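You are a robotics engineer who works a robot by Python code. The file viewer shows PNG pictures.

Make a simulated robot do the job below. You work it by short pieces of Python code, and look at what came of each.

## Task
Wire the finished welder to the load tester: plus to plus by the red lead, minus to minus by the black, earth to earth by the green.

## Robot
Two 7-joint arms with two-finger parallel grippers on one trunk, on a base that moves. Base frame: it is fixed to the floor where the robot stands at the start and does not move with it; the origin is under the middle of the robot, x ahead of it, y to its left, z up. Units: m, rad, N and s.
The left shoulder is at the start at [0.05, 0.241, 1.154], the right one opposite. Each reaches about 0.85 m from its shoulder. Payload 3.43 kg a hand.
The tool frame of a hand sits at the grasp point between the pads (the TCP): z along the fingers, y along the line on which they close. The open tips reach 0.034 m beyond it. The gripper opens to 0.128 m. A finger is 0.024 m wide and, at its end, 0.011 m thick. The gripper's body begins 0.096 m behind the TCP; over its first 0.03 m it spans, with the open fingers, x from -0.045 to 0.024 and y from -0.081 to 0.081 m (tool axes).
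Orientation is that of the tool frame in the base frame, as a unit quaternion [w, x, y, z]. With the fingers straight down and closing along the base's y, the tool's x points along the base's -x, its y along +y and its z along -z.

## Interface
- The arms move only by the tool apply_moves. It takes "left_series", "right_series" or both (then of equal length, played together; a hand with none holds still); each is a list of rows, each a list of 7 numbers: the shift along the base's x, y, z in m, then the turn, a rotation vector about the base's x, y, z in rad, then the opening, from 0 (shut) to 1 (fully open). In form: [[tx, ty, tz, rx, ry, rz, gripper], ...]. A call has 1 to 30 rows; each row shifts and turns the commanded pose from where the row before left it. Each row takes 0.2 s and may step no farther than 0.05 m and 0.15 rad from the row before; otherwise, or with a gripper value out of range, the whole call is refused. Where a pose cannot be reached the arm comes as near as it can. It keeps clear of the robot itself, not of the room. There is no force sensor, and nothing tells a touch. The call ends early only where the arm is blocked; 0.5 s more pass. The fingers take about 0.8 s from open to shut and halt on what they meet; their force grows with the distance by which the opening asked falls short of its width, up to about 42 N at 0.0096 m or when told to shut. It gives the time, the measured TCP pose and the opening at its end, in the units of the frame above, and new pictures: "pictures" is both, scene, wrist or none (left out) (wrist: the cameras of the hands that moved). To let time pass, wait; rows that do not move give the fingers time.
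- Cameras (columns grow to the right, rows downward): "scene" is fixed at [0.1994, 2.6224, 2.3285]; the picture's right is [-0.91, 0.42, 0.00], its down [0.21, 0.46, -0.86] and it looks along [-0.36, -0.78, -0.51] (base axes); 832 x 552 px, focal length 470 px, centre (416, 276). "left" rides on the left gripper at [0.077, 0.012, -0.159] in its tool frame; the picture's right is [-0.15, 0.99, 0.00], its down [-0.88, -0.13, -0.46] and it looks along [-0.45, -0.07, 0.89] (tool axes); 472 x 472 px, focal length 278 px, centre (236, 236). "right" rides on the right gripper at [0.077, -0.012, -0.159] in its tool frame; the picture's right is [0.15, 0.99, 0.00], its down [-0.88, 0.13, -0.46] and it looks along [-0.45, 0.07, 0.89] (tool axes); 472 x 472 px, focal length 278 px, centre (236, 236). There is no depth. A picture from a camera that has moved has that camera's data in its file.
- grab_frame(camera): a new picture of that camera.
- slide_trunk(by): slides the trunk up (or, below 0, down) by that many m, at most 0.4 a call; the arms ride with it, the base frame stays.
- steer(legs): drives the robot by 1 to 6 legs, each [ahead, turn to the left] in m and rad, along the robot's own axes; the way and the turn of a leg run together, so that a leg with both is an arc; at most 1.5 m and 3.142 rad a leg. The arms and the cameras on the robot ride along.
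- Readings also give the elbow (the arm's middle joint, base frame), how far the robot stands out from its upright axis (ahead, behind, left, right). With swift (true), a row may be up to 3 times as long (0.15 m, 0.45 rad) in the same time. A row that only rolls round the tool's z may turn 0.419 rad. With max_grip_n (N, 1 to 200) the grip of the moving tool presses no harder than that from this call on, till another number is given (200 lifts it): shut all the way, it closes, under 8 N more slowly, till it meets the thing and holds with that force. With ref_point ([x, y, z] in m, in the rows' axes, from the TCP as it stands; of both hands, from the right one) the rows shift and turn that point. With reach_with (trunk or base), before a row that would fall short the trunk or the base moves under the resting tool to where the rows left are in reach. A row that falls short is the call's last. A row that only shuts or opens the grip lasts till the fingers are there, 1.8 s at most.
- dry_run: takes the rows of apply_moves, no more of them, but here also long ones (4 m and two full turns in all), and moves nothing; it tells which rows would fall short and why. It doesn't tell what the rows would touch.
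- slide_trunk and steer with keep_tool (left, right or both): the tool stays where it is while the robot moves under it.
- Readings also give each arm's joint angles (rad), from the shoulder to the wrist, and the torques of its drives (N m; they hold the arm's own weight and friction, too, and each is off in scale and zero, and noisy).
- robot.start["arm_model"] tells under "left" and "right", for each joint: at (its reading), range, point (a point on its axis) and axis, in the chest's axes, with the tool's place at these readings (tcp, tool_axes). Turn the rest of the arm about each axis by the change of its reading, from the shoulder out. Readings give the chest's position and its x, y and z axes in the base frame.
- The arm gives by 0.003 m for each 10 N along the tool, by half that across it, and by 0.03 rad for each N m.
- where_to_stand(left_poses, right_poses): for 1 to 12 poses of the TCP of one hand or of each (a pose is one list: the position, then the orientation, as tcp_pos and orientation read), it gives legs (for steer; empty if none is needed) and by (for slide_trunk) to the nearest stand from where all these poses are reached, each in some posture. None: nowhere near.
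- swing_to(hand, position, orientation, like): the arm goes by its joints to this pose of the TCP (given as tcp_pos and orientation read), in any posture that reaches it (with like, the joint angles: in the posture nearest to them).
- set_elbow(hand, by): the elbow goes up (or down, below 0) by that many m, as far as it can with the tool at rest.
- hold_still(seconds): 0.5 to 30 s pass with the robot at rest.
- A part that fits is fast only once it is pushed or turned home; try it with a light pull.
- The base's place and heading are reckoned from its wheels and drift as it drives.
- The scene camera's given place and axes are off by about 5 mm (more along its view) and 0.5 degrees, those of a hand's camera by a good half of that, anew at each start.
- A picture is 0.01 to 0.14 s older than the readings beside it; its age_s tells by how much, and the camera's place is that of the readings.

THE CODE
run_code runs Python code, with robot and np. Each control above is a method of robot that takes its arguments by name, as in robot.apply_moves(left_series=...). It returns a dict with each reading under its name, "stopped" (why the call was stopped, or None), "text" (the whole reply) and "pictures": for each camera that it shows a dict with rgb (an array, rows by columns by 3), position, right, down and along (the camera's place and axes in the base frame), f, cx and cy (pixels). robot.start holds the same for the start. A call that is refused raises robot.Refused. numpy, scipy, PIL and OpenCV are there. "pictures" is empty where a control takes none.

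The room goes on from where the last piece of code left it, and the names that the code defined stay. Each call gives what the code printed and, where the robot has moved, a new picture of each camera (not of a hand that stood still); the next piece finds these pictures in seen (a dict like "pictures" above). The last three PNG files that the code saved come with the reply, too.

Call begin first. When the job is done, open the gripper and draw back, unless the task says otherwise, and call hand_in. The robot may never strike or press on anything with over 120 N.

Request:
begin()

```text
The code runs in /workdir/runs/start0.
time: 0.0
left_tcp_pos: [0.3721, -0.0212, 1.2442]
left_orientation: [0.0, 0.0, 1.0, 0.0]
left_opening: 0.1278
left_joint angles: [2.21, 0.042, -1.328, 1.185, -1.025, 2.011, -1.792]
left_joint torques: [11.41, 3.31, 4.17, -2.22, 0.03, 0.02, -0.01]
left_elbow: [0.2946, 0.2377, 1.3419]
right_tcp_pos: [0.273, -0.3445, 1.3016]
right_orientation: [0.0, -0.001, 1.0, -0.001]
right_opening: 0.1282
right_joint angles: [0.18, 2.436, 0.452, 1.588, -0.579, 2.011, -2.752]
right_joint torques: [4.79, 9.91, 4.19, -3.14, -0.13, -0.1, -0.07]
right_elbow: [0.0233, -0.436, 1.3958]
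trunk travel left (down, up): [-0.325, 0.076]
robot x, y, heading: [0.0013, 0.0014, -0.0]
stands out: [0.417, 0.28, 0.302, 0.507]
chest position: [0.0004, 0.0001, 1.1536]
chest axes: [[1.0, 0.0, 0.0], [0.0, 1.0, 0.0], [0.0, 0.0, 1.0]]
at 0 s; pictures: scene, right, left
```

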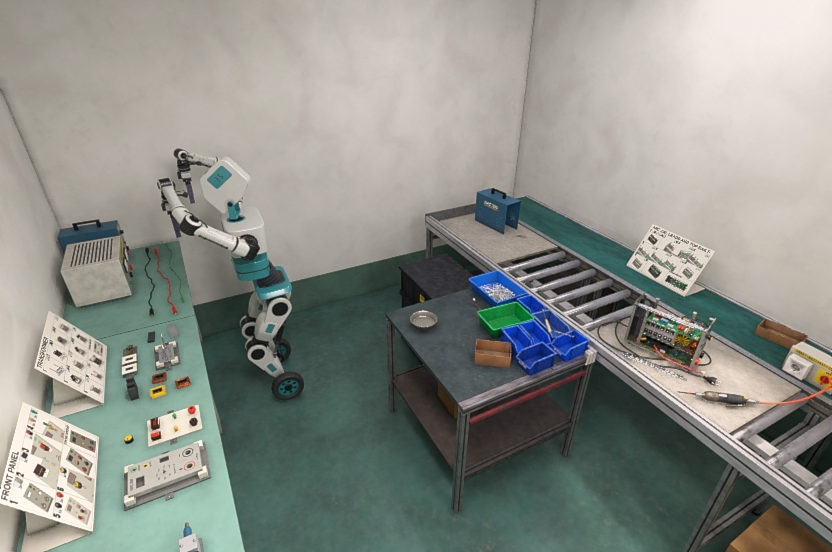

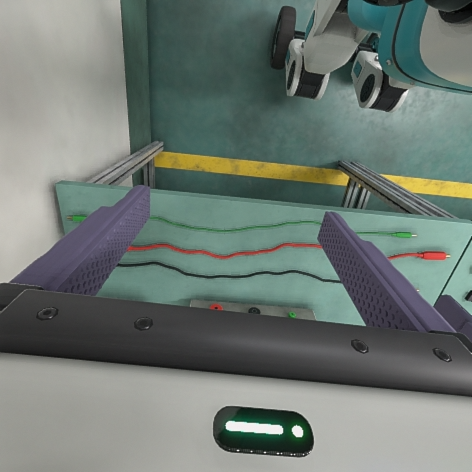

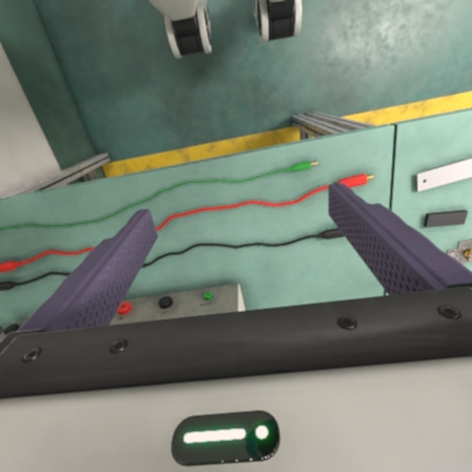

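```python
from PIL import Image
import cv2, json
S=robot.start
print(S.keys())
for k,v in S['pictures'].items():
    print(k,{a:(np.round(b,4).tolist() if a!='rgb' else b.shape) for a,b in v.items()})
print(S['arm_model'])
im=S['pictures']['scene']['rgb']
Image.fromarray(im[130:360,20:300]).resize((1120,920),Image.LANCZOS).save('a.png')
```

```text
dict_keys(['stopped', 'text', 'time', 'left_tcp_pos', 'left_orientation', 'left_opening', 'left_joint angles', 'left_joint torques', 'left_elbow', 'right_tcp_pos', 'right_orientation', 'right_opening', 'right_joint angles', 'right_joint torques', 'right_elbow', 'trunk travel left (down, up)', 'robot x, y, heading', 'stands out', 'chest position', 'chest axes', 'pictures', 'arm_model'])
scene {'position': [0.1994, 2.6224, 2.3285], 'right': [-0.9066, 0.4219, 0.0], 'down': [0.2136, 0.459, -0.8624], 'along': [-0.3639, -0.7818, -0.5063], 'f': 470.2, 'cx': 416.0, 'cy': 276.0, 'age_s': 0.032, 'rgb': (552, 832, 3)}
right {'position': [0.1968, -0.3576, 1.4602], 'right': [-0.1474, 0.989, 0.0016], 'down': [0.8813, 0.1307, 0.4542], 'along': [0.4491, 0.0684, -0.8909], 'f': 278.5, 'cx': 236.0, 'cy': 236.0, 'age_s': 0.048, 'rgb': (472, 472, 3)}
left {'position': [0.2957, -0.01, 1.403], 'right': [0.1456, 0.9893, -0.0004], 'down': [0.8808, -0.1295, 0.4554], 'along': [0.4504, -0.0666, -0.8903], 'f': 278.5, 'cx': 236.0, 'cy': 236.0, 'age_s': 0.037, 'rgb': (472, 472, 3)}
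{'left': {'at': [2.21011, 0.04259, -1.32872, 1.18438, -1.02398, 2.00992, -1.79333], 'range': [[-1.15192, 2.96706], [-0.40143, 2.56563], [-2.56563, 2.56563], [0.03491, 2.51327], [-2.86234, 2.86234], [-2.00713, 2.00713], [-3.00197, 3.00197]], 'point': [[0.05, 0.1767, 0.0], [0.05, 0.2411, 0.0], [0.1246, 0.2451, 0.0554], [0.2963, 0.235, 0.1891], [0.3313, 0.1584, 0.2394], [0.3721, -0.0216, 0.3263], [0.3721, -0.0217, 0.2713]], 'axis': [[0.0, -1.0, 0.0], [-0.5967, 0.0, 0.8025], [-0.8017, -0.0426, -0.5961], [0.5875, -0.2395, -0.773], [-0.2004, 0.8824, -0.4257], [0.9752, 0.2214, -0.0001], [-0.0001, 0.0006, 1.0]], 'slides': [False, False, False, False, False, False, False], 'tcp': [0.3722, -0.0218, 0.0903], 'tool_axes': [[-1.0, -0.0008, -0.0001], [-0.0008, 1.0, -0.0006], [0.0001, -0.0006, -1.0]]}, 'right': {'at': [0.17942, 2.43578, 0.45134, 1.58912, -0.5798, 2.00992, -2.75221], 'range': [[-1.15192, 2.96706], [-0.40143, 2.56563], [-2.56563, 2.56563], [0.03491, 2.51327], [-2.86234, 2.86234], [-2.00713, 2.00713], [-3.00197, 3.00197]], 'point': [[0.05, -0.1768, 0.0], [0.05, -0.2412, 0.0], [0.0374, -0.3015, 0.0696], [0.0246, -0.4356, 0.2409], [0.1026, -0.4154, 0.2969], [0.2734, -0.3453, 0.3836], [0.2733, -0.3452, 0.3286]], 'axis': [[0.0, -1.0, 0.0], [-0.9839, 0.0, -0.1785], [-0.1358, -0.6486, 0.7489], [-0.5334, 0.6849, 0.4964], [0.8372, 0.3438, 0.4252], [-0.3802, 0.9249, 0.0007], [-0.0002, 0.0007, -1.0]], 'slides': [False, False, False, False, False, False, False], 'tcp': [0.2733, -0.3451, 0.1476], 'tool_axes': [[-1.0, -0.0006, 0.0002], [-0.0006, 1.0, 0.0007], [-0.0002, 0.0007, -1.0]]}}
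at 0 s; pictures: a.png
```

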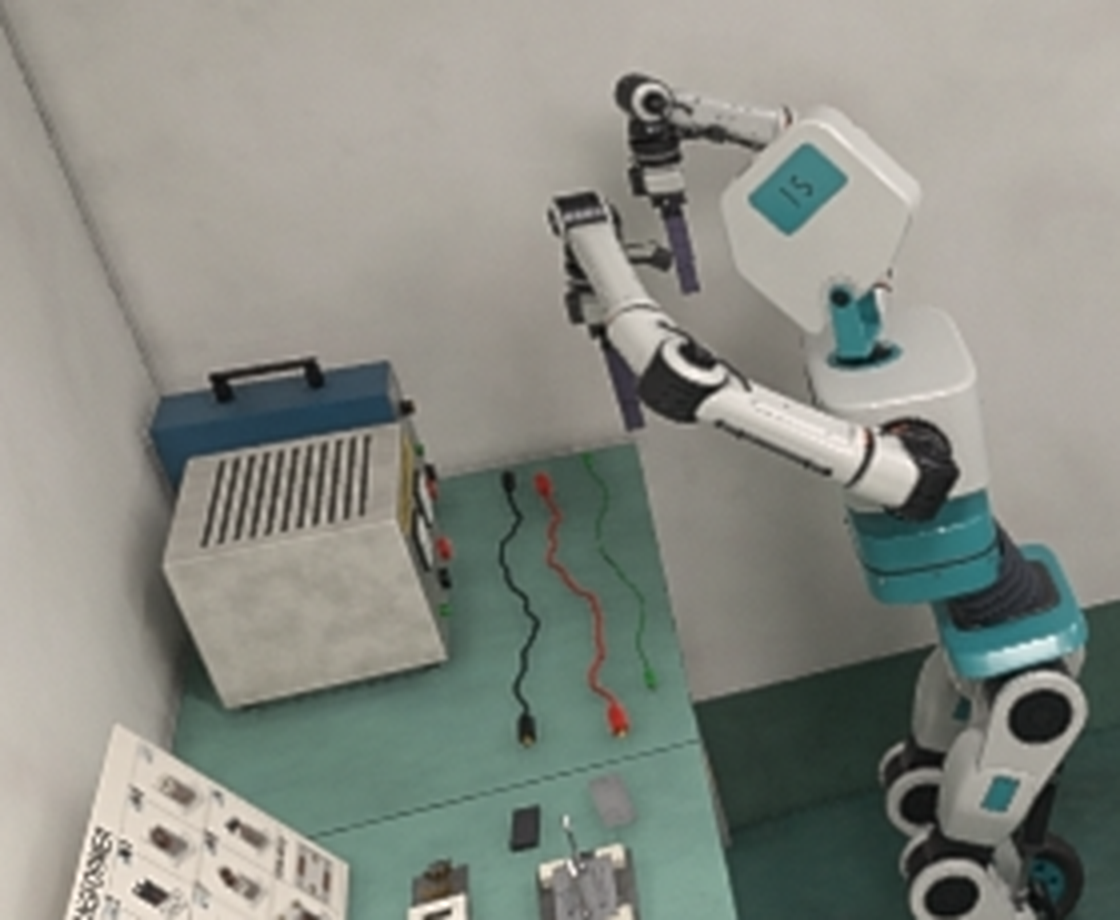

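```python
from scipy.spatial.transform import Rotation as Rot
np.set_printoptions(precision=4,suppress=True,linewidth=160)
def ray(p,u,v):
    d=np.array(p['along'])+np.array(p['right'])*(u-p['cx'])/p['f']+np.array(p['down'])*(v-p['cy'])/p['f']
    return np.array(p['position']),d/np.linalg.norm(d)
def tri(*obs):
    A=np.zeros((3,3));b=np.zeros(3);rs=[]
    for p,u,v in obs:
        o,d=ray(p,u,v);M=np.eye(3)-np.outer(d,d);A+=M;b+=M@o;rs.append((o,M))
    x=np.linalg.solve(A,b)
    return x,np.array([np.linalg.norm(M@(x-o)) for o,M in rs])
def proj(p,X):
    d=np.array(X)-np.array(p['position']);z=d@np.array(p['along'])
    return np.array([p['cx']+p['f']*(d@np.array(p['right']))/z,p['cy']+p['f']*(d@np.array(p['down']))/z])
def onplane(p,u,v,ax,val):
    o,d=ray(p,u,v);return o+d*(val-o[ax])/d[ax]
P=S['pictures']
print('red tip',tri((P['left'],373,177),(P['right'],450,256),(P['scene'],175,313.7)))
print('green tip',tri((P['left'],318,163),(P['right'],417,235)))
print('red sock',tri((P['left'],124,308),(P['right'],216,307),(P['scene'],131,267)))
print('blk sock',tri((P['left'],166,302),(P['right'],254,311),(P['scene'],131,275)))
print('grn sock',tri((P['left'],208,295),(P['right'],293,314),(P['scene'],131.5,282)))
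for n in ['left','right']:
    Image.fromarray(P[n]['rgb']).resize((944,944),Image.LANCZOS).save(n+'.png')
```

```text
red tip (array([0.479 , 0.2198, 0.8814]), array([0.009 , 0.0126, 0.0172]))
green tip (array([0.4398, 0.1333, 0.8443]), array([0.0011, 0.0011]))
red sock (array([ 0.6955, -0.3346,  0.9208]), array([0.0133, 0.0169, 0.0281]))
blk sock (array([ 0.6932, -0.2355,  0.9192]), array([0.0128, 0.015 , 0.0255]))
grn sock (array([ 0.6837, -0.1359,  0.9245]), array([0.0126, 0.015 , 0.0257]))
at 0 s; pictures: left.png, right.png
```

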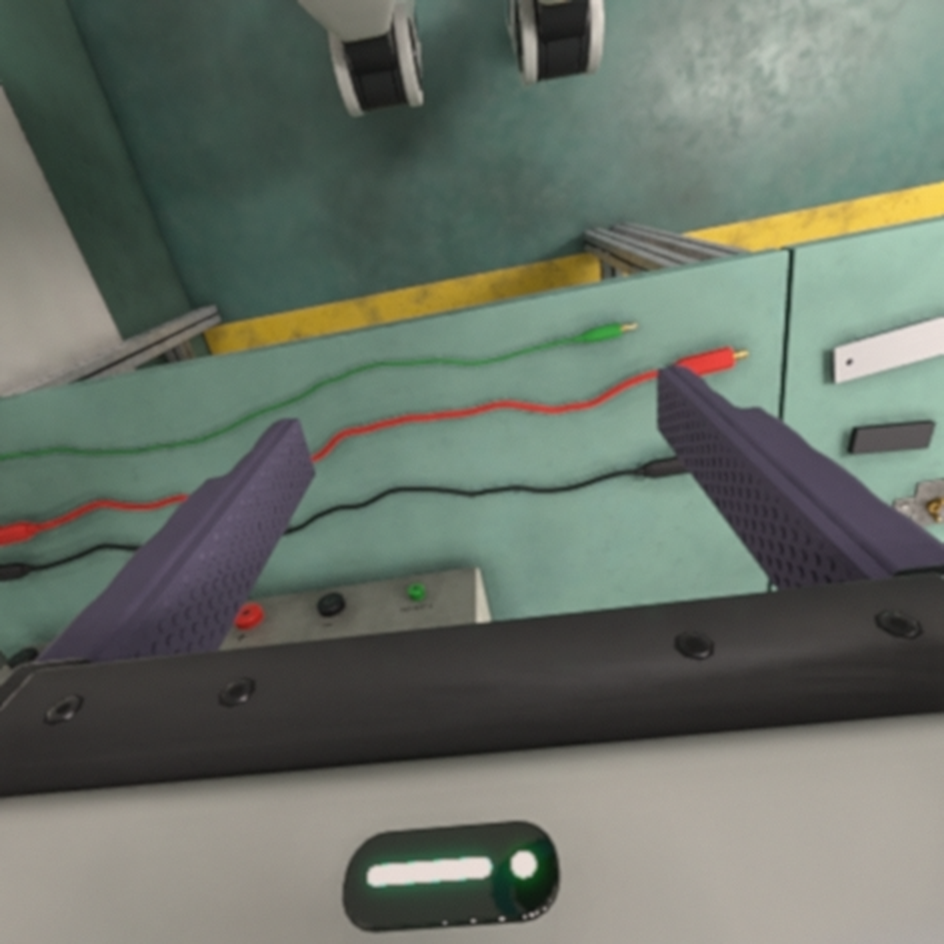

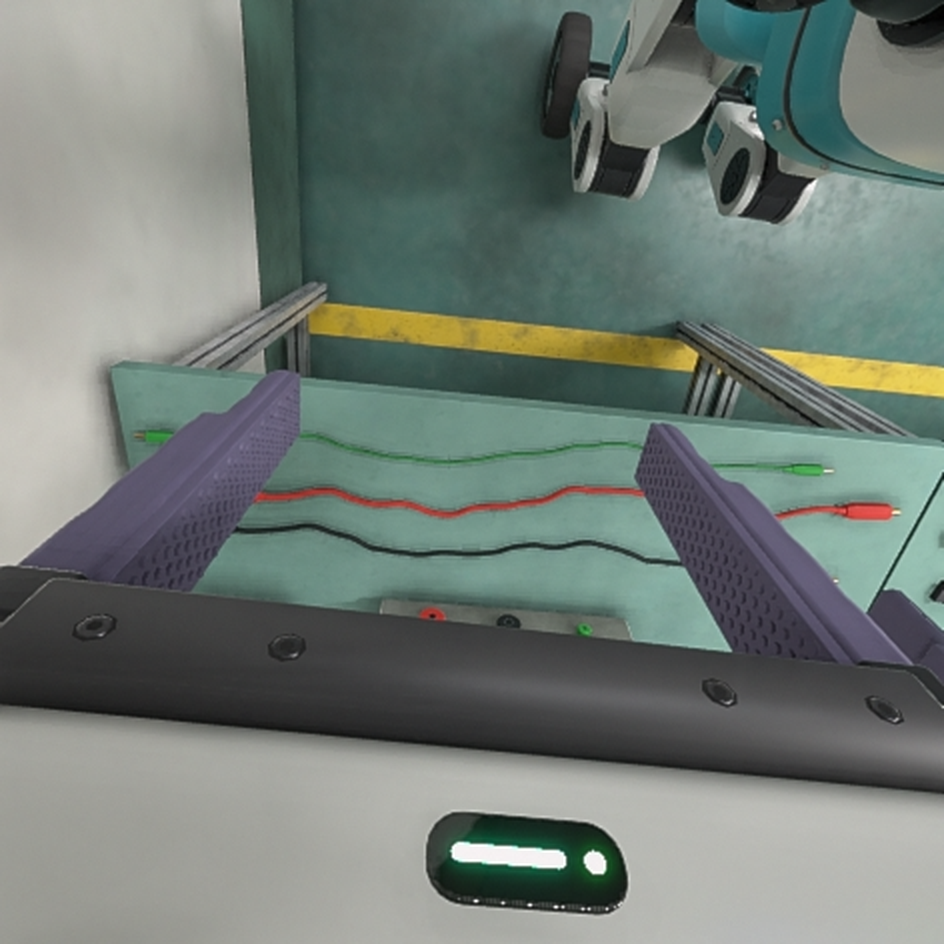

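```python
last=S
def q2R(q): return Rot.from_quat([q[1],q[2],q[3],q[0]])
def R2q(R):
    x,y,z,w=R.as_quat();return [w,x,y,z]
def pose(h,r=None):
    r=r or last
    return np.array(r[h+'_tcp_pos']),q2R(r[h+'_orientation'])
grip={'left':1.0,'right':1.0}
def mkrows(h,p=None,R=None,g=None,step=0.04,ast=0.12,n=None,frm=None):
    p0,R0=frm or pose(h)
    dp=np.zeros(3) if p is None else np.array(p)-p0
    rv=np.zeros(3) if R is None else (R*R0.inv()).as_rotvec()
    if n is None: n=int(max(1,np.ceil(np.linalg.norm(dp)/step),np.ceil(np.linalg.norm(rv)/ast)))
    g=grip[h] if g is None else g
    return [[*map(float,dp/n),*map(float,rv/n),float(g)] for _ in range(n)]
def show(r):
    for h in ['left','right']:
        p,R=pose(h,r)
        print(h,p,'z',R.as_matrix()[:,2].round(3),'x',R.as_matrix()[:,0].round(3),'op',r[h+'_opening'],'J',r[h+'_joint angles'],'elb',r[h+'_elbow'])
    print('stopped',r['stopped'],'t',r['time'],'base',r['robot x, y, heading'],'chest',r['chest position'])
def play(L=None,Rr=None,**kw):
    global last
    n=len(L or Rr)
    for i in range(0,n,30):
        a={}
        if L: a['left_series']=L[i:i+30]
        if Rr: a['right_series']=Rr[i:i+30]
        last=robot.apply_moves(**a,**kw)
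        if L: grip['left']=a['left_series'][-1][6]
        if Rr: grip['right']=a['right_series'][-1][6]
        if last['stopped']:
            print('STOPPED',last['stopped']);break
    return last
def move(h,p=None,R=None,g=None,step=0.04,ast=0.12,n=None,**kw):
    rows=mkrows(h,p,R,g,step,ast,n)
    return play(L=rows,**kw) if h=='left' else play(Rr=rows,**kw)
def dry(h,p=None,R=None):
    rows=mkrows(h,p,R,None,0.05,0.15)
    return robot.dry_run(**{h+'_series':rows[:30]})['text']
DOWN=q2R([0,0,1,0])
def RX(d): return Rot.from_euler('x',d,degrees=True)
def RY(d): return Rot.from_euler('y',d,degrees=True)
def RZ(d): return Rot.from_euler('z',d,degrees=True)
def grab(c):
    r=robot.grab_frame(camera=c);return r['pictures'][c]
print(dry('left',[0.42,-0.05,1.2],RY(-35)*DOWN))
print(dry('right',[0.42,-0.45,1.2],RY(-35)*DOWN))
```

```text
every row is in reach
every row is in reach
at 0 s; pictures: scene
```

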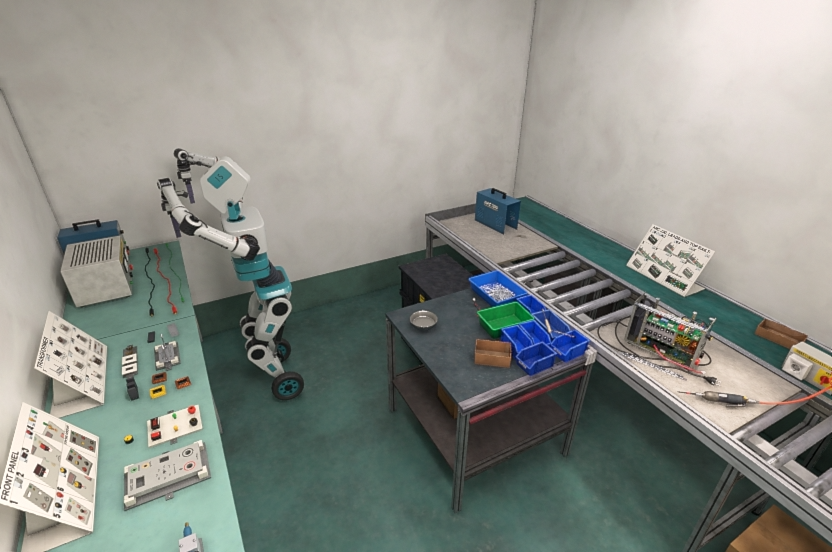

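```python
L=mkrows('left',[0.48,-0.10,1.15],RY(-35)*DOWN,n=10)
Rr=mkrows('right',[0.48,-0.50,1.15],RY(-35)*DOWN,n=10)
r=play(L,Rr);show(r)
def sv(p,name,box=None,s=2,rot=False):
    im=p['rgb']
    if box: im=im[box[1]:box[3],box[0]:box[2]]
    I=Image.fromarray(im).resize((int(im.shape[1]*s),int(im.shape[0]*s)),Image.BICUBIC)
    if rot: I=I.rotate(180)
    I.save(name)
A1={h:grab(h) for h in ['left','right']}
for h in A1: sv(A1[h],h+'.png',rot=True)
```

```text
left [ 0.48   -0.1011  1.1506] z [ 0.572 -0.001 -0.82 ] x [-0.82   0.002 -0.572] op 0.1278 J [2.251, -0.087, -1.689, 1.41, -1.48, 1.459, -1.655] elb [0.287, 0.1919, 1.3437]
right [ 0.4798 -0.502   1.1508] z [ 0.572 -0.004 -0.82 ] x [-0.82  -0.001 -0.572] op 0.1282 J [0.077, 1.855, 0.276, 1.681, -1.349, 1.279, -2.955] elb [0.0593, -0.5359, 1.2479]
stopped None t 2.5 base [0.0013, 0.0014, -0.0] chest [0.0001, 0.0003, 1.1529]
at 2 s; pictures: scene, right, left, left.png, right.png
```

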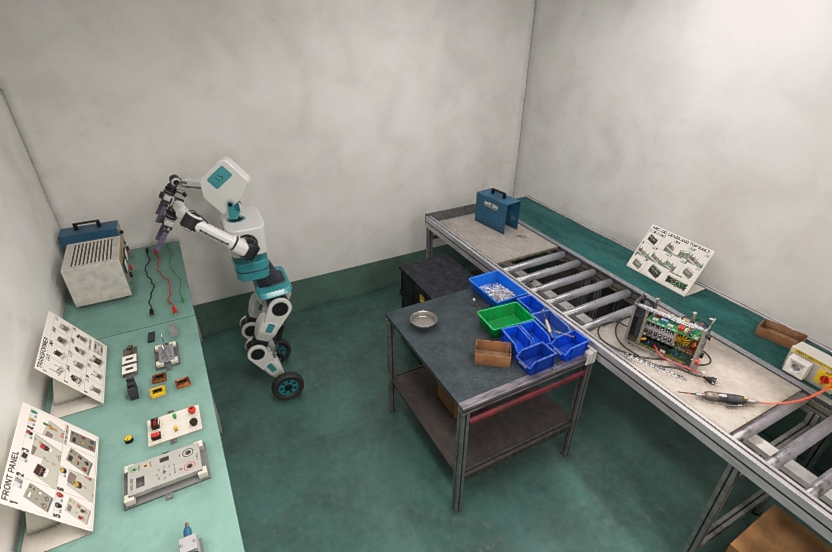

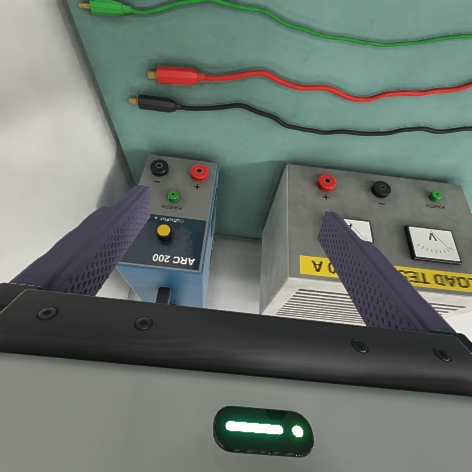

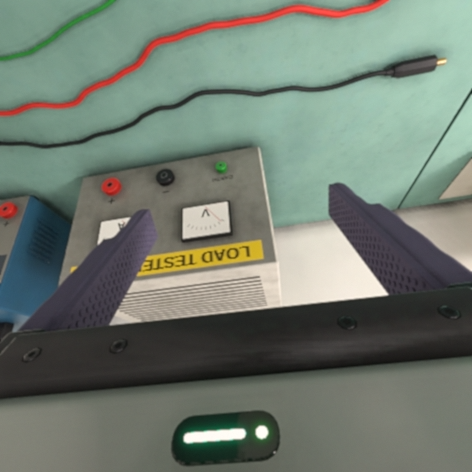

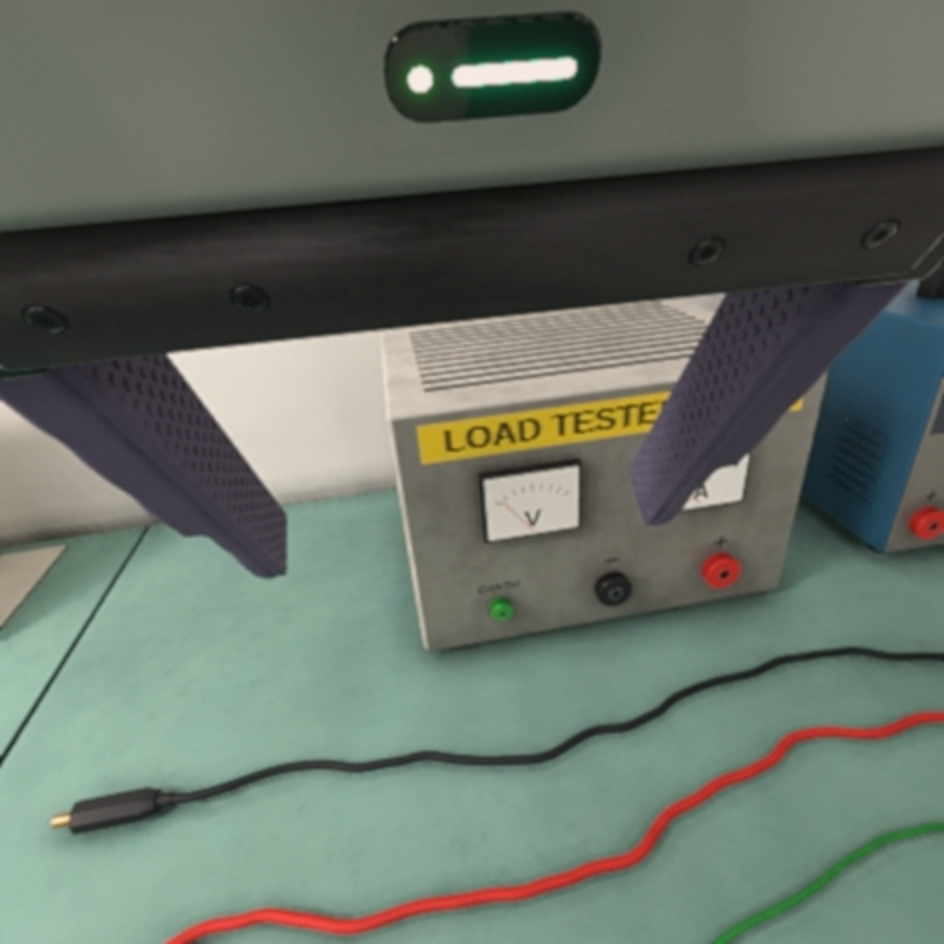

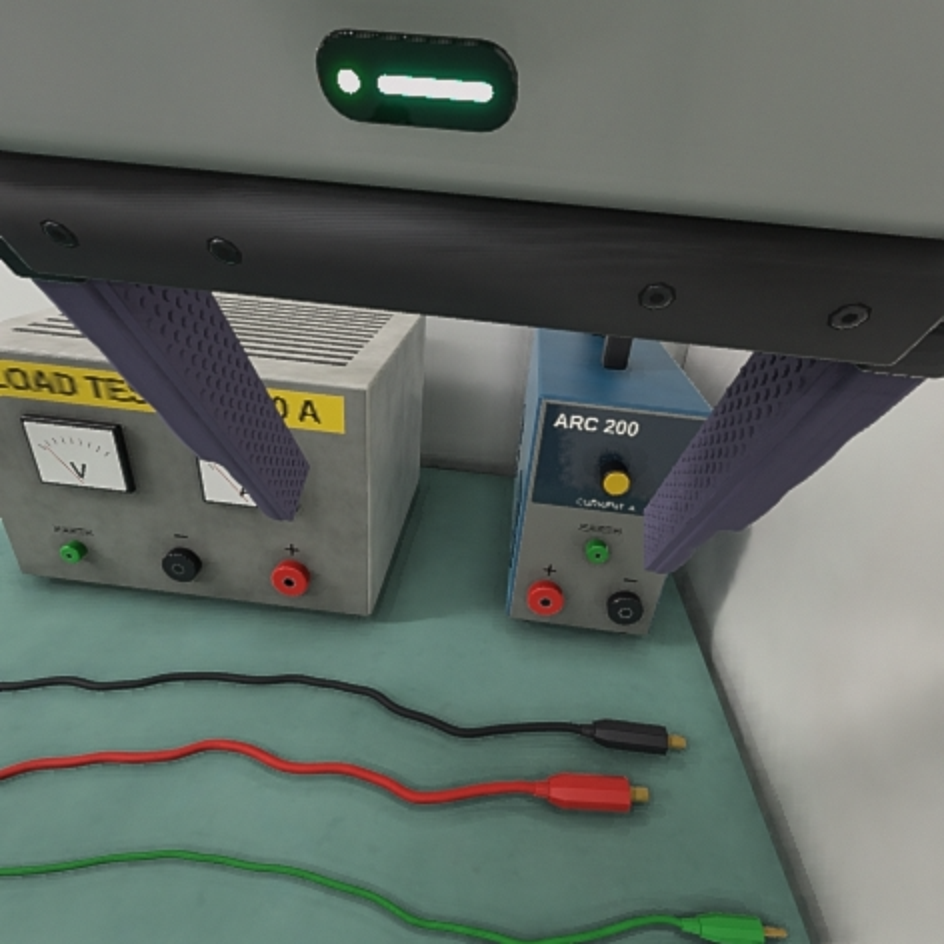

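```python
l,rr=A1['left'],A1['right']
print('T+',tri((l,111,186),(rr,327,182)))
print('T-',tri((l,164.5,175.5),(rr,382.5,187.5)))
print('TE',tri((l,220.5,166.5),(rr,437,195)))
print('W+',tri((l,5,210),(rr,199,171)))
print('blk right pin',tri((rr,129,100),(P['scene'],146.5,248)))
for nm,p,uv in [('grn R tip',rr,(79,5)),('grn R back',rr,(128,9)),('red R tip',rr,(148,74)),('red R back',rr,(204,77)),('blk R tip',rr,(129,100)),('blk R back',rr,(180,107)),('blk L tip',l,(447,61)),('blk L back',l,(388,72))]:
    print(nm,onplane(p,*uv,2,0.85))
for nm,p,uv in [('wall1',rr,(80,50)),('wall2',rr,(130,175)),('W corner',rr,(148,154)),('W corner2',rr,(217,163)),('T c',rr,(287,164)),('T c2',rr,(461,184)),('table c',P['right'],(56,182)),('table e',P['right'],(440,216))]:
    print(nm,onplane(p,*uv,2,0.84))
sv(rr,'a.png',(60,0,260,260),5,True)
sv(rr,'b.png',(280,150,472,230),6,True)
```

```text
T+ (array([ 0.6971, -0.3327,  0.9019]), array([0.002, 0.002]))
T- (array([ 0.6913, -0.2321,  0.901 ]), array([0.0016, 0.0016]))
TE (array([ 0.6872, -0.1319,  0.9031]), array([0.0014, 0.0014]))
W+ (array([ 0.7247, -0.563 ,  0.8972]), array([0.0017, 0.0017]))
blk right pin (array([ 0.6345, -0.6777,  0.885 ]), array([0.02, 0.02]))
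grn R tip [ 0.5147 -0.7168  0.85  ]
grn R back [ 0.5093 -0.6572  0.85  ]
red R tip [ 0.5879 -0.6454  0.85  ]
red R back [ 0.5779 -0.5637  0.85  ]
blk R tip [ 0.6375 -0.6833  0.85  ]
blk R back [ 0.635  -0.6015  0.85  ]
blk L tip [0.5974 0.2172 0.85  ]
blk L back [0.5993 0.135  0.85  ]
wall1 [ 0.5761 -0.7412  0.84  ]
wall2 [ 0.8432 -0.7276  0.84  ]
W corner [ 0.7663 -0.6754  0.84  ]
W corner2 [ 0.7621 -0.5346  0.84  ]
T c [ 0.7347 -0.3955  0.84  ]
T c2 [ 0.716  -0.0406  0.84  ]
table c [ 0.4332 -0.7349  0.84  ]
table e [0.3836 0.1692 0.84  ]
at 2 s; pictures: a.png, b.png
```

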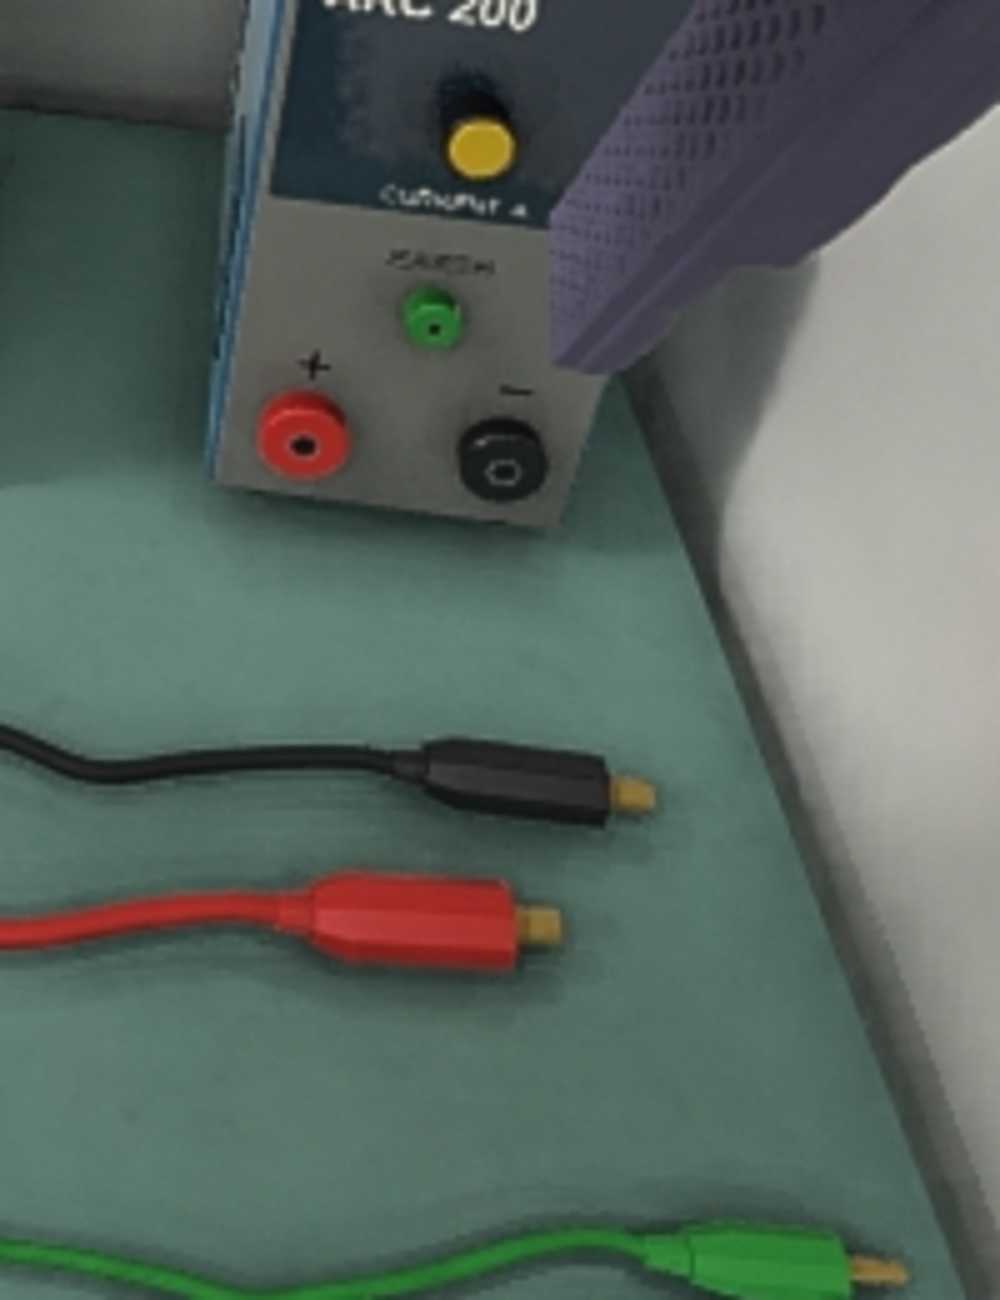

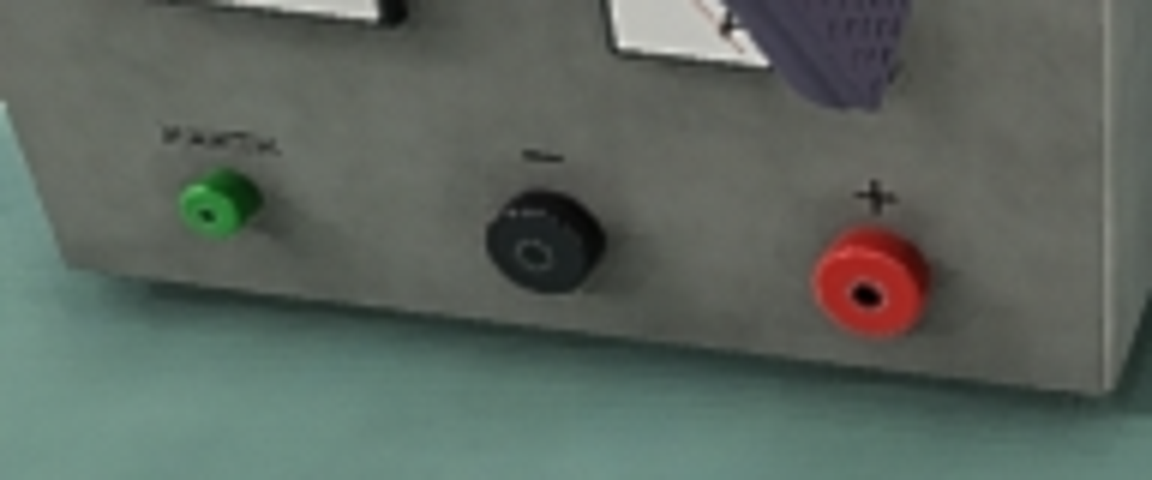

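```python
def RB(th,yaw=0): return RZ(yaw)*RY(-th)*RZ(180)*DOWN
def roll_rows(h,ang,dp,n):
    z=pose(h)[1].as_matrix()[:,2]
    return [[*map(float,np.array(dp)/n),*map(float,z*ang/n),grip[h]] for _ in range(n)]
L=roll_rows('left',-np.pi,[0,0.2,-0.03],24)
Rr=roll_rows('right',np.pi,[0,0.22,-0.03],24)
print(robot.dry_run(left_series=L,right_series=Rr)['text'])
```

```text
every row is in reach
at 2 s; pictures: scene
```

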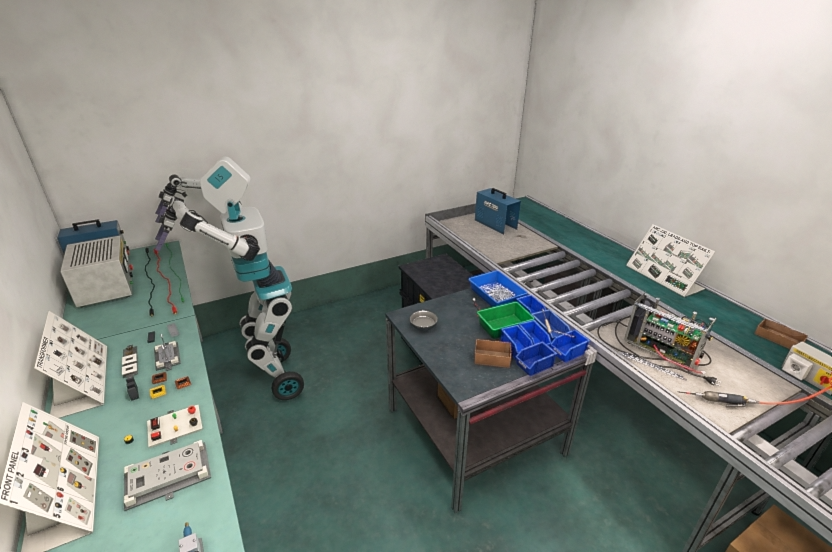

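```python
r=play(L,Rr);show(r);print(r['stands out'])
```

```text
left [0.4787 0.0989 1.1208] z [ 0.572  0.003 -0.82 ] x [0.82  0.001 0.572] op 0.1278 J [2.342, 0.536, -1.874, 1.993, -1.532, 1.316, 1.429] elb [0.2511, 0.385, 1.345]
right [ 0.4802 -0.2812  1.1199] z [ 0.572 -0.013 -0.82 ] x [ 0.82  -0.007  0.572] op 0.1282 J [-0.194, 2.344, 0.457, 2.1, -1.316, 0.923, 0.927] elb [0.1119, -0.4547, 1.3682]
stopped None t 7.8 base [0.0013, 0.0014, -0.0] chest [0.0001, -0.0002, 1.1532]
[0.51, 0.28, 0.447, 0.531]
at 8 s; pictures: scene, right, left
```

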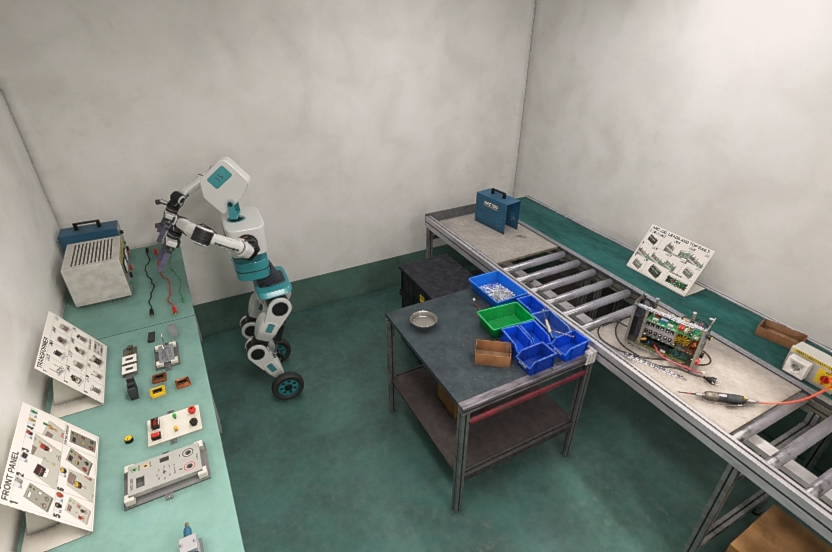

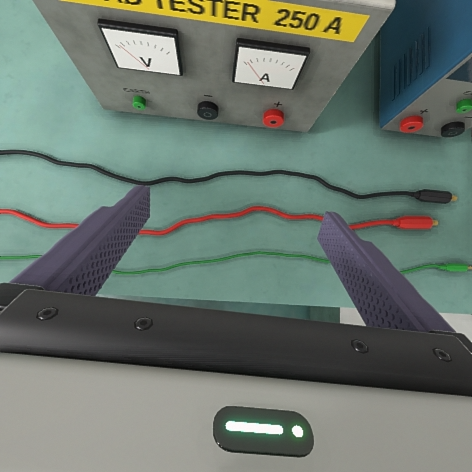

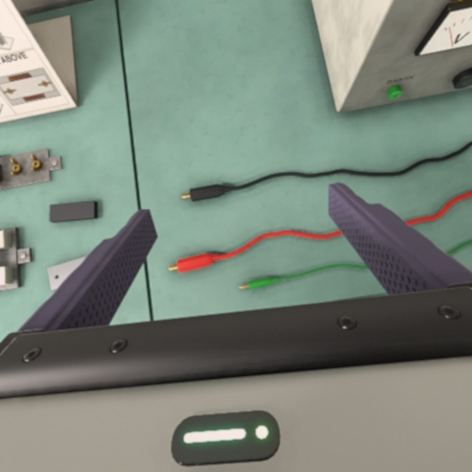

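```python
from scipy.optimize import least_squares
AM=S['arm_model']
def fk(h,q):
    m=AM[h];R=np.eye(3);t=np.zeros(3);pts=[]
    for i in range(7):
        a=np.array(m['axis'][i]);a=a/np.linalg.norm(a);p=np.array(m['point'][i])
        pts.append(R@p+t)
        Ri=Rot.from_rotvec(a*(q[i]-m['at'][i])).as_matrix()
        t=t+R@(p-Ri@p);R=R@Ri
    return R@np.array(m['tcp'])+t,R@np.array(m['tool_axes']).T,pts
for h in ['left','right']:
    p,R,pts=fk(h,last[h+'_joint angles']);print(p+last['chest position'],R[:,2],pts[3]+last['chest position'])
def ik(h,p,R,q0,chest,yaw=0,elb=None):
    Rb=RZ(yaw).as_matrix();pl=Rb.T@(np.array(p)-chest);Rl=Rb.T@R.as_matrix()
    lo,hi=np.array(AM[h]['range']).T
    def f(q):
        a,b,pts=fk(h,q)
        return np.r_[(a-pl)*10,Rot.from_matrix(b@Rl.T).as_rotvec()*3,(q-q0)*0.01]
    s=least_squares(f,np.clip(q0,lo+.02,hi-.02),bounds=(lo+.01,hi-.01),max_nfev=60)
    a,b,pts=fk(h,s.x)
    return s.x,np.linalg.norm(a-pl),np.linalg.norm(Rot.from_matrix(b@Rl.T).as_rotvec()),Rb@pts[3]+chest
th=45
tg={'left':[('redL',[0.50,0.17,0.87],RB(th,93)),('blkL',[0.60,0.16,0.87],RB(th,93)),('grnL',[0.44,0.09,0.87],RB(th,93)),('T+',[0.655,-0.335,0.915],RB(th,3)),('TE',[0.645,-0.135,0.915],RB(th,3))],
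'right':[('redR',[0.58,-0.585,0.87],RB(th,-85)),('blkR',[0.635,-0.62,0.87],RB(th,-88)),('grnR',[0.51,-0.665,0.87],RB(th,-87)),('W+',[0.68,-0.565,0.915],RB(th,3)),('W-',[0.685,-0.648,0.915],RB(th,3)),('WE',[0.685,-0.61,0.975],RB(th,3))]}
for chest in ([0.05,-0.15,1.15],[0.08,-0.18,1.2]):
  print(chest)
  for h in tg:
    for nm,p,R in tg[h]:
        q,e,a,el=ik(h,p,R,np.array(last[h+'_joint angles']),np.array(chest),3)
        print(h,nm,q.round(2),round(e,3),round(a,3),el.round(2))
```

```text
[0.4799 0.0985 1.1206] [ 0.5724  0.002  -0.8199] [0.2523 0.3828 1.3414]
[ 0.4801 -0.2809  1.1191] [ 0.5691 -0.0122 -0.8222] [ 0.1107 -0.4571  1.3684]
[0.05, -0.15, 1.15]
left redL [ 1.83  0.36 -2.31  1.64 -1.65  1.65  2.77] 0.0 0.0 [0.37 0.2  1.21]
left blkL [ 1.7   0.18 -2.27  1.09 -1.65  1.64  2.44] 0.0 0.0 [0.39 0.15 1.18]
left grnL [ 1.57  0.35 -1.93  1.77 -1.75  2.    2.99] 0.003 0.01 [0.38 0.2  1.14]
left T+ [ 1.39 -0.39 -1.57  0.92 -2.53  1.3   1.42] 0.024 0.059 [ 0.37 -0.03  1.1 ]
left TE [ 1.82  0.06 -2.09  1.56 -2.17  1.09  1.8 ] 0.0 0.0 [0.39 0.11 1.22]
right redR [-1.14  2.56  0.49  1.56 -1.74  1.32  2.45] 0.006 0.015 [ 0.37 -0.54  1.24]
right blkR [-1.14  2.56  0.44  1.37 -1.66  1.22  2.29] 0.028 0.069 [ 0.37 -0.54  1.24]
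right grnR [-0.96  2.44  0.19  1.76 -1.81  1.18  2.52] 0.0 0.0 [ 0.33 -0.57  1.27]
right W+ [-0.9   2.1   0.4   1.63 -1.95  0.32  0.91] 0.0 0.0 [ 0.27 -0.64  1.24]
right W- [-0.97  1.98  0.49  1.41 -1.31  0.32  0.1 ] 0.0 0.0 [ 0.25 -0.66  1.21]
right WE [-0.73  2.04  0.37  1.53 -1.43  0.42  0.33] 0.0 0.0 [ 0.24 -0.66  1.25]
[0.08, -0.18, 1.2]
left redL [ 1.71  0.48 -2.3   1.72 -1.81  1.64  2.84] 0.0 0.0 [0.39 0.21 1.22]
left blkL [ 1.64  0.27 -2.3   1.22 -1.72  1.56  2.55] 0.0 0.0 [0.42 0.15 1.21]
left grnL [ 1.39  0.47 -1.9   1.84 -1.94  2.    2.99] 0.008 0.028 [0.39 0.2  1.14]
left T+ [ 1.25 -0.39 -1.58  0.94 -2.66  1.35  1.47] 0.001 0.004 [ 0.39 -0.06  1.11]
left TE [ 1.72  0.15 -2.12  1.7  -2.37  1.14  1.92] 0.0 0.0 [0.42 0.11 1.23]
right redR [-1.14  2.56  0.44  1.73 -1.79  1.25  2.63] 0.026 0.064 [ 0.4  -0.57  1.29]
right blkR [-1.14  2.56  0.4   1.54 -1.71  1.17  2.47] 0.042 0.1 [ 0.4  -0.57  1.29]
right grnR [-1.11  2.44  0.26  1.84 -1.91  1.21  2.73] 0.0 0.0 [ 0.38 -0.6   1.29]
right W+ [-1.12  2.    0.6   1.76 -2.41  0.44  1.25] 0.0 0.0 [ 0.29 -0.69  1.24]
right W- [-0.99  1.97  0.38  1.57 -1.96  0.2   0.78] 0.0 0.0 [ 0.28 -0.69  1.25]
right WE [-0.76  2.    0.31  1.71 -1.93  0.36  0.82] 0.0 0.0 [ 0.26 -0.69  1.29]
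at 8 s; pictures: none, as the robot has not moved
```

```python
import time
rng=np.random.default_rng(0)
def rod(a,t):
    K=np.array([[0,-a[2],a[1]],[a[2],0,-a[0]],[-a[1],a[0],0]]);return np.eye(3)+np.sin(t)*K+(1-np.cos(t))*K@K
MD={h:dict(ax=[np.array(a)/np.linalg.norm(a) for a in AM[h]['axis']],pt=[np.array(a) for a in AM[h]['point']],at=np.array(AM[h]['at']),tcp=np.array(AM[h]['tcp']),T=Rot.from_matrix(np.array(AM[h]['tool_axes']).T).as_matrix(),lo=np.array(AM[h]['range'])[:,0],hi=np.array(AM[h]['range'])[:,1]) for h in AM}
def fkj(h,q):
    m=MD[h];R=np.eye(3);t=np.zeros(3);pts=[];axs=[]
    for i in range(7):
        a=m['ax'][i];p=m['pt'][i];pts.append(R@p+t);axs.append(R@a)
        Ri=rod(a,q[i]-m['at'][i]);t=t+R@(p-Ri@p);R=R@Ri
    x=R@m['tcp']+t;pts=np.array(pts);axs=np.array(axs)
    J=np.vstack([np.cross(axs,x-pts).T,axs.T])
    return x,R@m['T'],pts,J
def ik2(h,pl,Rl,q,it=40):
    m=MD[h];q=q.copy()
    for k in range(it):
        x,R,pts,J=fkj(h,q);e=np.r_[pl-x,Rot.from_matrix(Rl@R.T).as_rotvec()]
        if np.linalg.norm(e)<1e-3: return q,pts
        dq=J.T@np.linalg.solve(J@J.T+1e-3*np.eye(6),e);dq*=min(1,0.6/np.abs(dq).max())
        q=np.clip(q+dq,m['lo'],m['hi'])
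    return None,None
def sols(h,p,R,chest,yaw,N=25):
    Rb=RZ(yaw).as_matrix();pl=Rb.T@(np.array(p)-chest);Rl=Rb.T@R.as_matrix();m=MD[h];out=[]
    for i in range(N):
        q,pts=ik2(h,pl,Rl,rng.uniform(m['lo'],m['hi']))
        if q is not None: out.append((min((q-m['lo']).min(),(m['hi']-q).min()),q,Rb@pts[3]+chest))
    return sorted(out,key=lambda a:-a[0])
t0=time.time()
for chest in ([0.05,-0.17,1.10],):
  for h in tg:
    for nm,p,R in tg[h]:
        print(h,nm)
        for mg,q,el in sols(h,p,R,np.array(chest),3,40)[:5]: print('   ',round(mg,2),q.round(2),el.round(2))
print(time.time()-t0)
```

```text
left redL
    0.03 [ 0.56 -0.35  0.02  1.7   1.87  1.98  1.01] [ 0.26 -0.02  0.86]
    0.0 [ 0.56 -0.4   0.07  1.7   1.82  1.92  0.99] [ 0.26 -0.04  0.87]
    0.0 [ 0.56 -0.4   0.07  1.7  -1.32 -1.92 -2.15] [ 0.26 -0.04  0.87]
    0.0 [ 0.56 -0.4   0.07  1.7  -1.32 -1.92 -2.15] [ 0.26 -0.04  0.87]
    0.0 [ 0.56 -0.32 -0.01  1.7  -1.24 -2.01 -2.12] [ 0.27 -0.01  0.86]
left blkL
    0.22 [ 1.72  0.3  -2.07  1.17  1.35 -1.79 -0.76] [0.38 0.16 1.13]
    0.08 [ 0.87 -0.32  0.13  1.17  1.96  1.89  1.25] [ 0.33 -0.01  0.92]
    0.03 [ 1.52  0.37 -1.7   1.17 -2.12  1.98  2.3 ] [0.38 0.18 1.08]
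    0.0 [ 0.88 -0.4   0.26  1.17  1.83  1.81  1.23] [ 0.33 -0.03  0.93]
    0.0 [ 0.88 -0.4   0.26  1.17  1.83  1.81  1.23] [ 0.33 -0.03  0.93]
left grnL
    0.09 [ 1.81  0.38 -2.05  1.86  1.56 -1.92 -0.16] [0.37 0.19 1.16]
    0.0 [ 1.72  0.41 -1.95  1.86  1.49 -2.01 -0.16] [0.37 0.2  1.14]
    0.0 [ 1.72  0.41 -1.95  1.86  1.49 -2.01 -0.16] [0.37 0.2  1.14]
    0.0 [ 1.72  0.41 -1.95  1.86  1.49 -2.01 -0.16] [0.37 0.2  1.14]
    0.0 [ 1.72  0.41 -1.95  1.86 -1.65  2.01  2.98] [0.37 0.2  1.14]
left T+
left TE
    0.6 [ 1.77  0.2  -1.87  1.63  0.94 -1.25 -1.52] [0.39 0.13 1.16]
    0.3 [ 0.98  0.06 -0.92  1.63  0.19 -1.71 -2.21] [0.35 0.09 0.94]
    0.3 [ 0.98  0.05 -0.91  1.63  0.19 -1.71 -2.21] [0.35 0.09 0.94]
    0.17 [ 1.2   0.18 -1.18  1.63 -2.7   1.63  1.17] [0.37 0.12 0.99]
    0.0 [ 0.7  -0.27 -0.52  1.63  2.86  1.69  0.48] [ 0.3  -0.01  0.88]
right redR
    0.21 [ 1.71  0.81 -1.97  1.58 -2.06  1.8   2.29] [ 0.35 -0.61  1.12]
    0.16 [ 0.72 -0.24  0.37  1.58  1.95  1.7   0.84] [ 0.32 -0.33  0.88]
    0.16 [ 1.63  0.83 -1.86  1.58  1.02 -1.85 -0.88] [ 0.35 -0.61  1.11]
    0.13 [ 2.    0.65 -2.44  1.58  1.35 -1.54 -0.75] [ 0.36 -0.57  1.19]
    0.02 [ 0.79 -0.38  0.56  1.58  1.78  1.54  0.79] [ 0.33 -0.29  0.91]
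right blkR
    0.37 [ 1.74  0.68 -2.1   1.22  1.17 -1.64 -0.99] [ 0.37 -0.58  1.13]
    0.32 [ 0.88 -0.07  0.35  1.23 -1.09 -1.69 -2.12] [ 0.36 -0.38  0.92]
    0.29 [ 1.65  0.71 -1.92  1.22 -2.09  1.71  2.11] [ 0.37 -0.58  1.11]
    0.28 [ 1.62  0.72 -1.88  1.22  1.02 -1.73 -1.04] [ 0.37 -0.59  1.11]
    0.2 [ 0.85  0.06  0.15  1.22 -0.88 -1.81 -2.05] [ 0.36 -0.42  0.91]
right grnR
    0.26 [-0.89  2.29  0.4   1.83  1.28 -1.44 -0.72] [ 0.3  -0.63  1.22]
    0.22 [ 2.01  1.06 -2.35  1.83  1.09 -1.68 -0.81] [ 0.28 -0.66  1.16]
    0.16 [ 1.65  1.16 -1.87  1.83  0.93 -1.84 -0.91] [ 0.27 -0.68  1.11]
    0.11 [0.51 0.09 0.28 1.83 2.28 1.9  0.79] [ 0.28 -0.43  0.84]
    0.1 [ 1.43  1.17 -1.6   1.83  0.85 -1.91 -0.97] [ 0.26 -0.68  1.08]
right W+
    0.82 [ 1.41  1.27 -1.43  1.69 -2.01  0.86  0.57] [ 0.24 -0.69  1.09]
    0.82 [ 1.59  1.27 -1.66  1.69 -1.98  0.81  0.6 ] [ 0.24 -0.69  1.1 ]
    0.77 [ 0.99  1.21 -0.89  1.69 -2.09  1.    0.48] [ 0.24 -0.69  1.04]
    0.68 [ 1.78  1.26 -1.89  1.69 -1.95  0.76  0.63] [ 0.24 -0.69  1.12]
    0.58 [ 0.62  0.94 -0.27  1.69 -2.28  1.27  0.27] [ 0.25 -0.65  0.96]
right W-
    1.03 [ 1.11  1.3  -1.05  1.49 -1.83  0.86  0.2 ] [ 0.22 -0.7   1.06]
    1.03 [ 1.22  1.32 -1.18  1.49 -1.81  0.83  0.21] [ 0.22 -0.7   1.07]
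    1.03 [ 1.45  1.33 -1.48  1.49 -1.76  0.77  0.23] [ 0.22 -0.7   1.09]
    1.0 [ 1.03  1.29 -0.94  1.49 -1.86  0.89  0.19] [ 0.22 -0.7   1.06]
    0.78 [ 1.7   1.33 -1.78  1.49 -1.7   0.71  0.24] [ 0.22 -0.7   1.11]
right WE
    0.94 [ 1.69  1.3  -1.59  1.57 -1.78  0.92  0.35] [ 0.23 -0.7   1.11]
    0.94 [ 1.47  1.29 -1.32  1.57 -1.83  0.98  0.33] [ 0.23 -0.7   1.09]
    0.76 [ 1.87  1.29 -1.81  1.57 -1.74  0.87  0.36] [ 0.23 -0.7   1.13]
    0.75 [ 0.85  1.09 -0.42  1.57 -2.08  1.26  0.2 ] [ 0.25 -0.67  1.01]
    0.51 [-0.63  2.06  0.41  1.58 -1.44  0.55  0.37] [ 0.23 -0.67  1.21]
8.911805868148804
at 8 s; pictures: none, as the robot has not moved
```

```python
th=40
tg={'left':[('redL',[0.50,0.17,0.87],RB(th,93)),('blkL',[0.60,0.16,0.87],RB(th,93)),('grnL',[0.44,0.09,0.87],RB(th,93)),('T+',[0.655,-0.335,0.915],RB(th,3)),('T+pre',[0.58,-0.335,0.93],RB(th,3)),('TE',[0.645,-0.135,0.915],RB(th,3))],
'right':[('redR',[0.58,-0.585,0.87],RB(th,-85)),('blkR',[0.635,-0.62,0.87],RB(th,-88)),('grnR',[0.51,-0.665,0.87],RB(th,-87)),('W+',[0.68,-0.565,0.915],RB(th,3)),('W-',[0.685,-0.648,0.915],RB(th,3)),('WE',[0.685,-0.61,0.975],RB(th,3))]}
seeds={'left':[[1.9,0.3,-2.2,1.5,-1.8,1.5,2.2],[1.6,0.2,-1.8,1.5,-2.0,1.4,1.8],[2.1,0.1,-2.1,1.5,-1.7,1.2,1.8]],'right':[[1.8,0.8,-2.1,1.5,-2.0,1.5,2.0],[1.5,1.1,-1.6,1.5,-1.9,0.9,0.5],[2.0,0.7,-2.3,1.5,-1.8,1.3,1.5]]}
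def best(h,p,R,chest,yaw):
    Rb=RZ(yaw).as_matrix();pl=Rb.T@(np.array(p)-chest);Rl=Rb.T@R.as_matrix();m=MD[h];out=[]
    for s in seeds[h]:
        q,pts=ik2(h,pl,Rl,np.array(s,float),20)
        if q is not None: out.append((min((q-m['lo']).min(),(m['hi']-q).min()),q,Rb@pts[3]+chest))
    return max(out,key=lambda a:a[0]) if out else None
res=[]
for x in (0.06,0.12):
 for y in (-0.08,-0.14,-0.2):
  for yaw in (-22,-12,-2):
   for z in (1.12,1.2):
    ms=[];ey=0
    for h in tg:
        for nm,p,R in tg[h]:
            b=best(h,p,R,np.array([x,y,z]),yaw);ms.append(-1 if b is None else b[0])
            if b is not None: ey=min(ey,b[2][1])
    res.append((min(ms),x,y,yaw,z,np.round(ms,2),round(ey,2)))
for a in sorted(res,key=lambda a:-a[0])[:14]: print(a)
```

```text
(np.float64(0.0), 0.06, -0.2, -2, 1.12, array([0.24, 0.3 , 0.  , 0.17, 0.22, 0.69, 0.33, 0.41, 0.33, 0.88, 1.  , 0.98]), np.float64(-0.72))
(np.float64(0.0), 0.06, -0.2, -2, 1.2, array([0.24, 0.32, 0.  , 0.14, 0.19, 0.52, 0.45, 0.48, 0.39, 0.75, 0.94, 0.96]), np.float64(-0.72))
(-1, 0.06, -0.08, -22, 1.12, array([-1.  ,  0.21, -1.  ,  0.25,  0.26,  0.53,  0.55, -1.  ,  0.5 ,  0.83, -1.  ,  0.54]), np.float64(-0.55))
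(-1, 0.06, -0.08, -22, 1.2, array([-1.  ,  0.19, -1.  ,  0.22,  0.23,  0.56,  0.51, -1.  ,  0.48,  0.74, -1.  ,  0.53]), np.float64(-0.55))
(-1, 0.06, -0.08, -12, 1.12, array([ 0.01,  0.29, -1.  , -1.  ,  0.01,  0.6 ,  0.5 ,  0.53,  0.45,  1.02,  0.76,  0.94]), np.float64(-0.59))
(-1, 0.06, -0.08, -12, 1.2, array([ 0.01,  0.26, -1.  , -1.  , -1.  ,  0.59,  0.47,  0.36,  0.5 ,  0.98,  0.66,  0.93]), np.float64(-0.58))
(-1, 0.06, -0.08, -2, 1.12, array([ 0.12,  0.29, -1.  , -1.  , -1.  ,  0.45,  0.45,  0.48,  0.37,  1.01,  1.03,  1.04]), np.float64(-0.61))
(-1, 0.06, -0.08, -2, 1.2, array([ 0.12,  0.36, -1.  , -1.  , -1.  ,  0.42,  0.42,  0.54,  0.5 ,  0.95,  0.96,  1.01]), np.float64(-0.6))
(-1, 0.06, -0.14, -22, 1.12, array([ 0.06,  0.16, -1.  ,  0.47,  0.41,  0.51,  0.49, -1.  ,  0.51,  0.89,  0.68,  0.84]), np.float64(-0.61))
(-1, 0.06, -0.14, -22, 1.2, array([ 0.04,  0.25, -1.  ,  0.44,  0.43,  0.5 ,  0.49, -1.  ,  0.47,  0.86,  0.58,  0.83]), np.float64(-0.6))
(-1, 0.06, -0.14, -12, 1.12, array([ 0.1 ,  0.28, -1.  ,  0.21,  0.23,  0.62,  0.44,  0.53,  0.46,  1.  ,  1.03,  1.04]), np.float64(-0.64))
(-1, 0.06, -0.14, -12, 1.2, array([ 0.1 ,  0.25, -1.  ,  0.18,  0.2 ,  0.54,  0.48,  0.52,  0.42,  0.94,  0.96,  1.01]), np.float64(-0.64))
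(-1, 0.06, -0.14, -2, 1.12, array([ 0.19,  0.34, -1.  , -1.  ,  0.01,  0.64,  0.39,  0.48,  0.4 ,  0.98,  1.01,  1.03]), np.float64(-0.66))
(-1, 0.06, -0.14, -2, 1.2, array([ 0.17,  0.31, -1.  , -1.  , -1.  ,  0.57,  0.44,  0.47,  0.38,  0.92,  0.97,  0.99]), np.float64(-0.66))
at 8 s; pictures: none, as the robot has not moved
```

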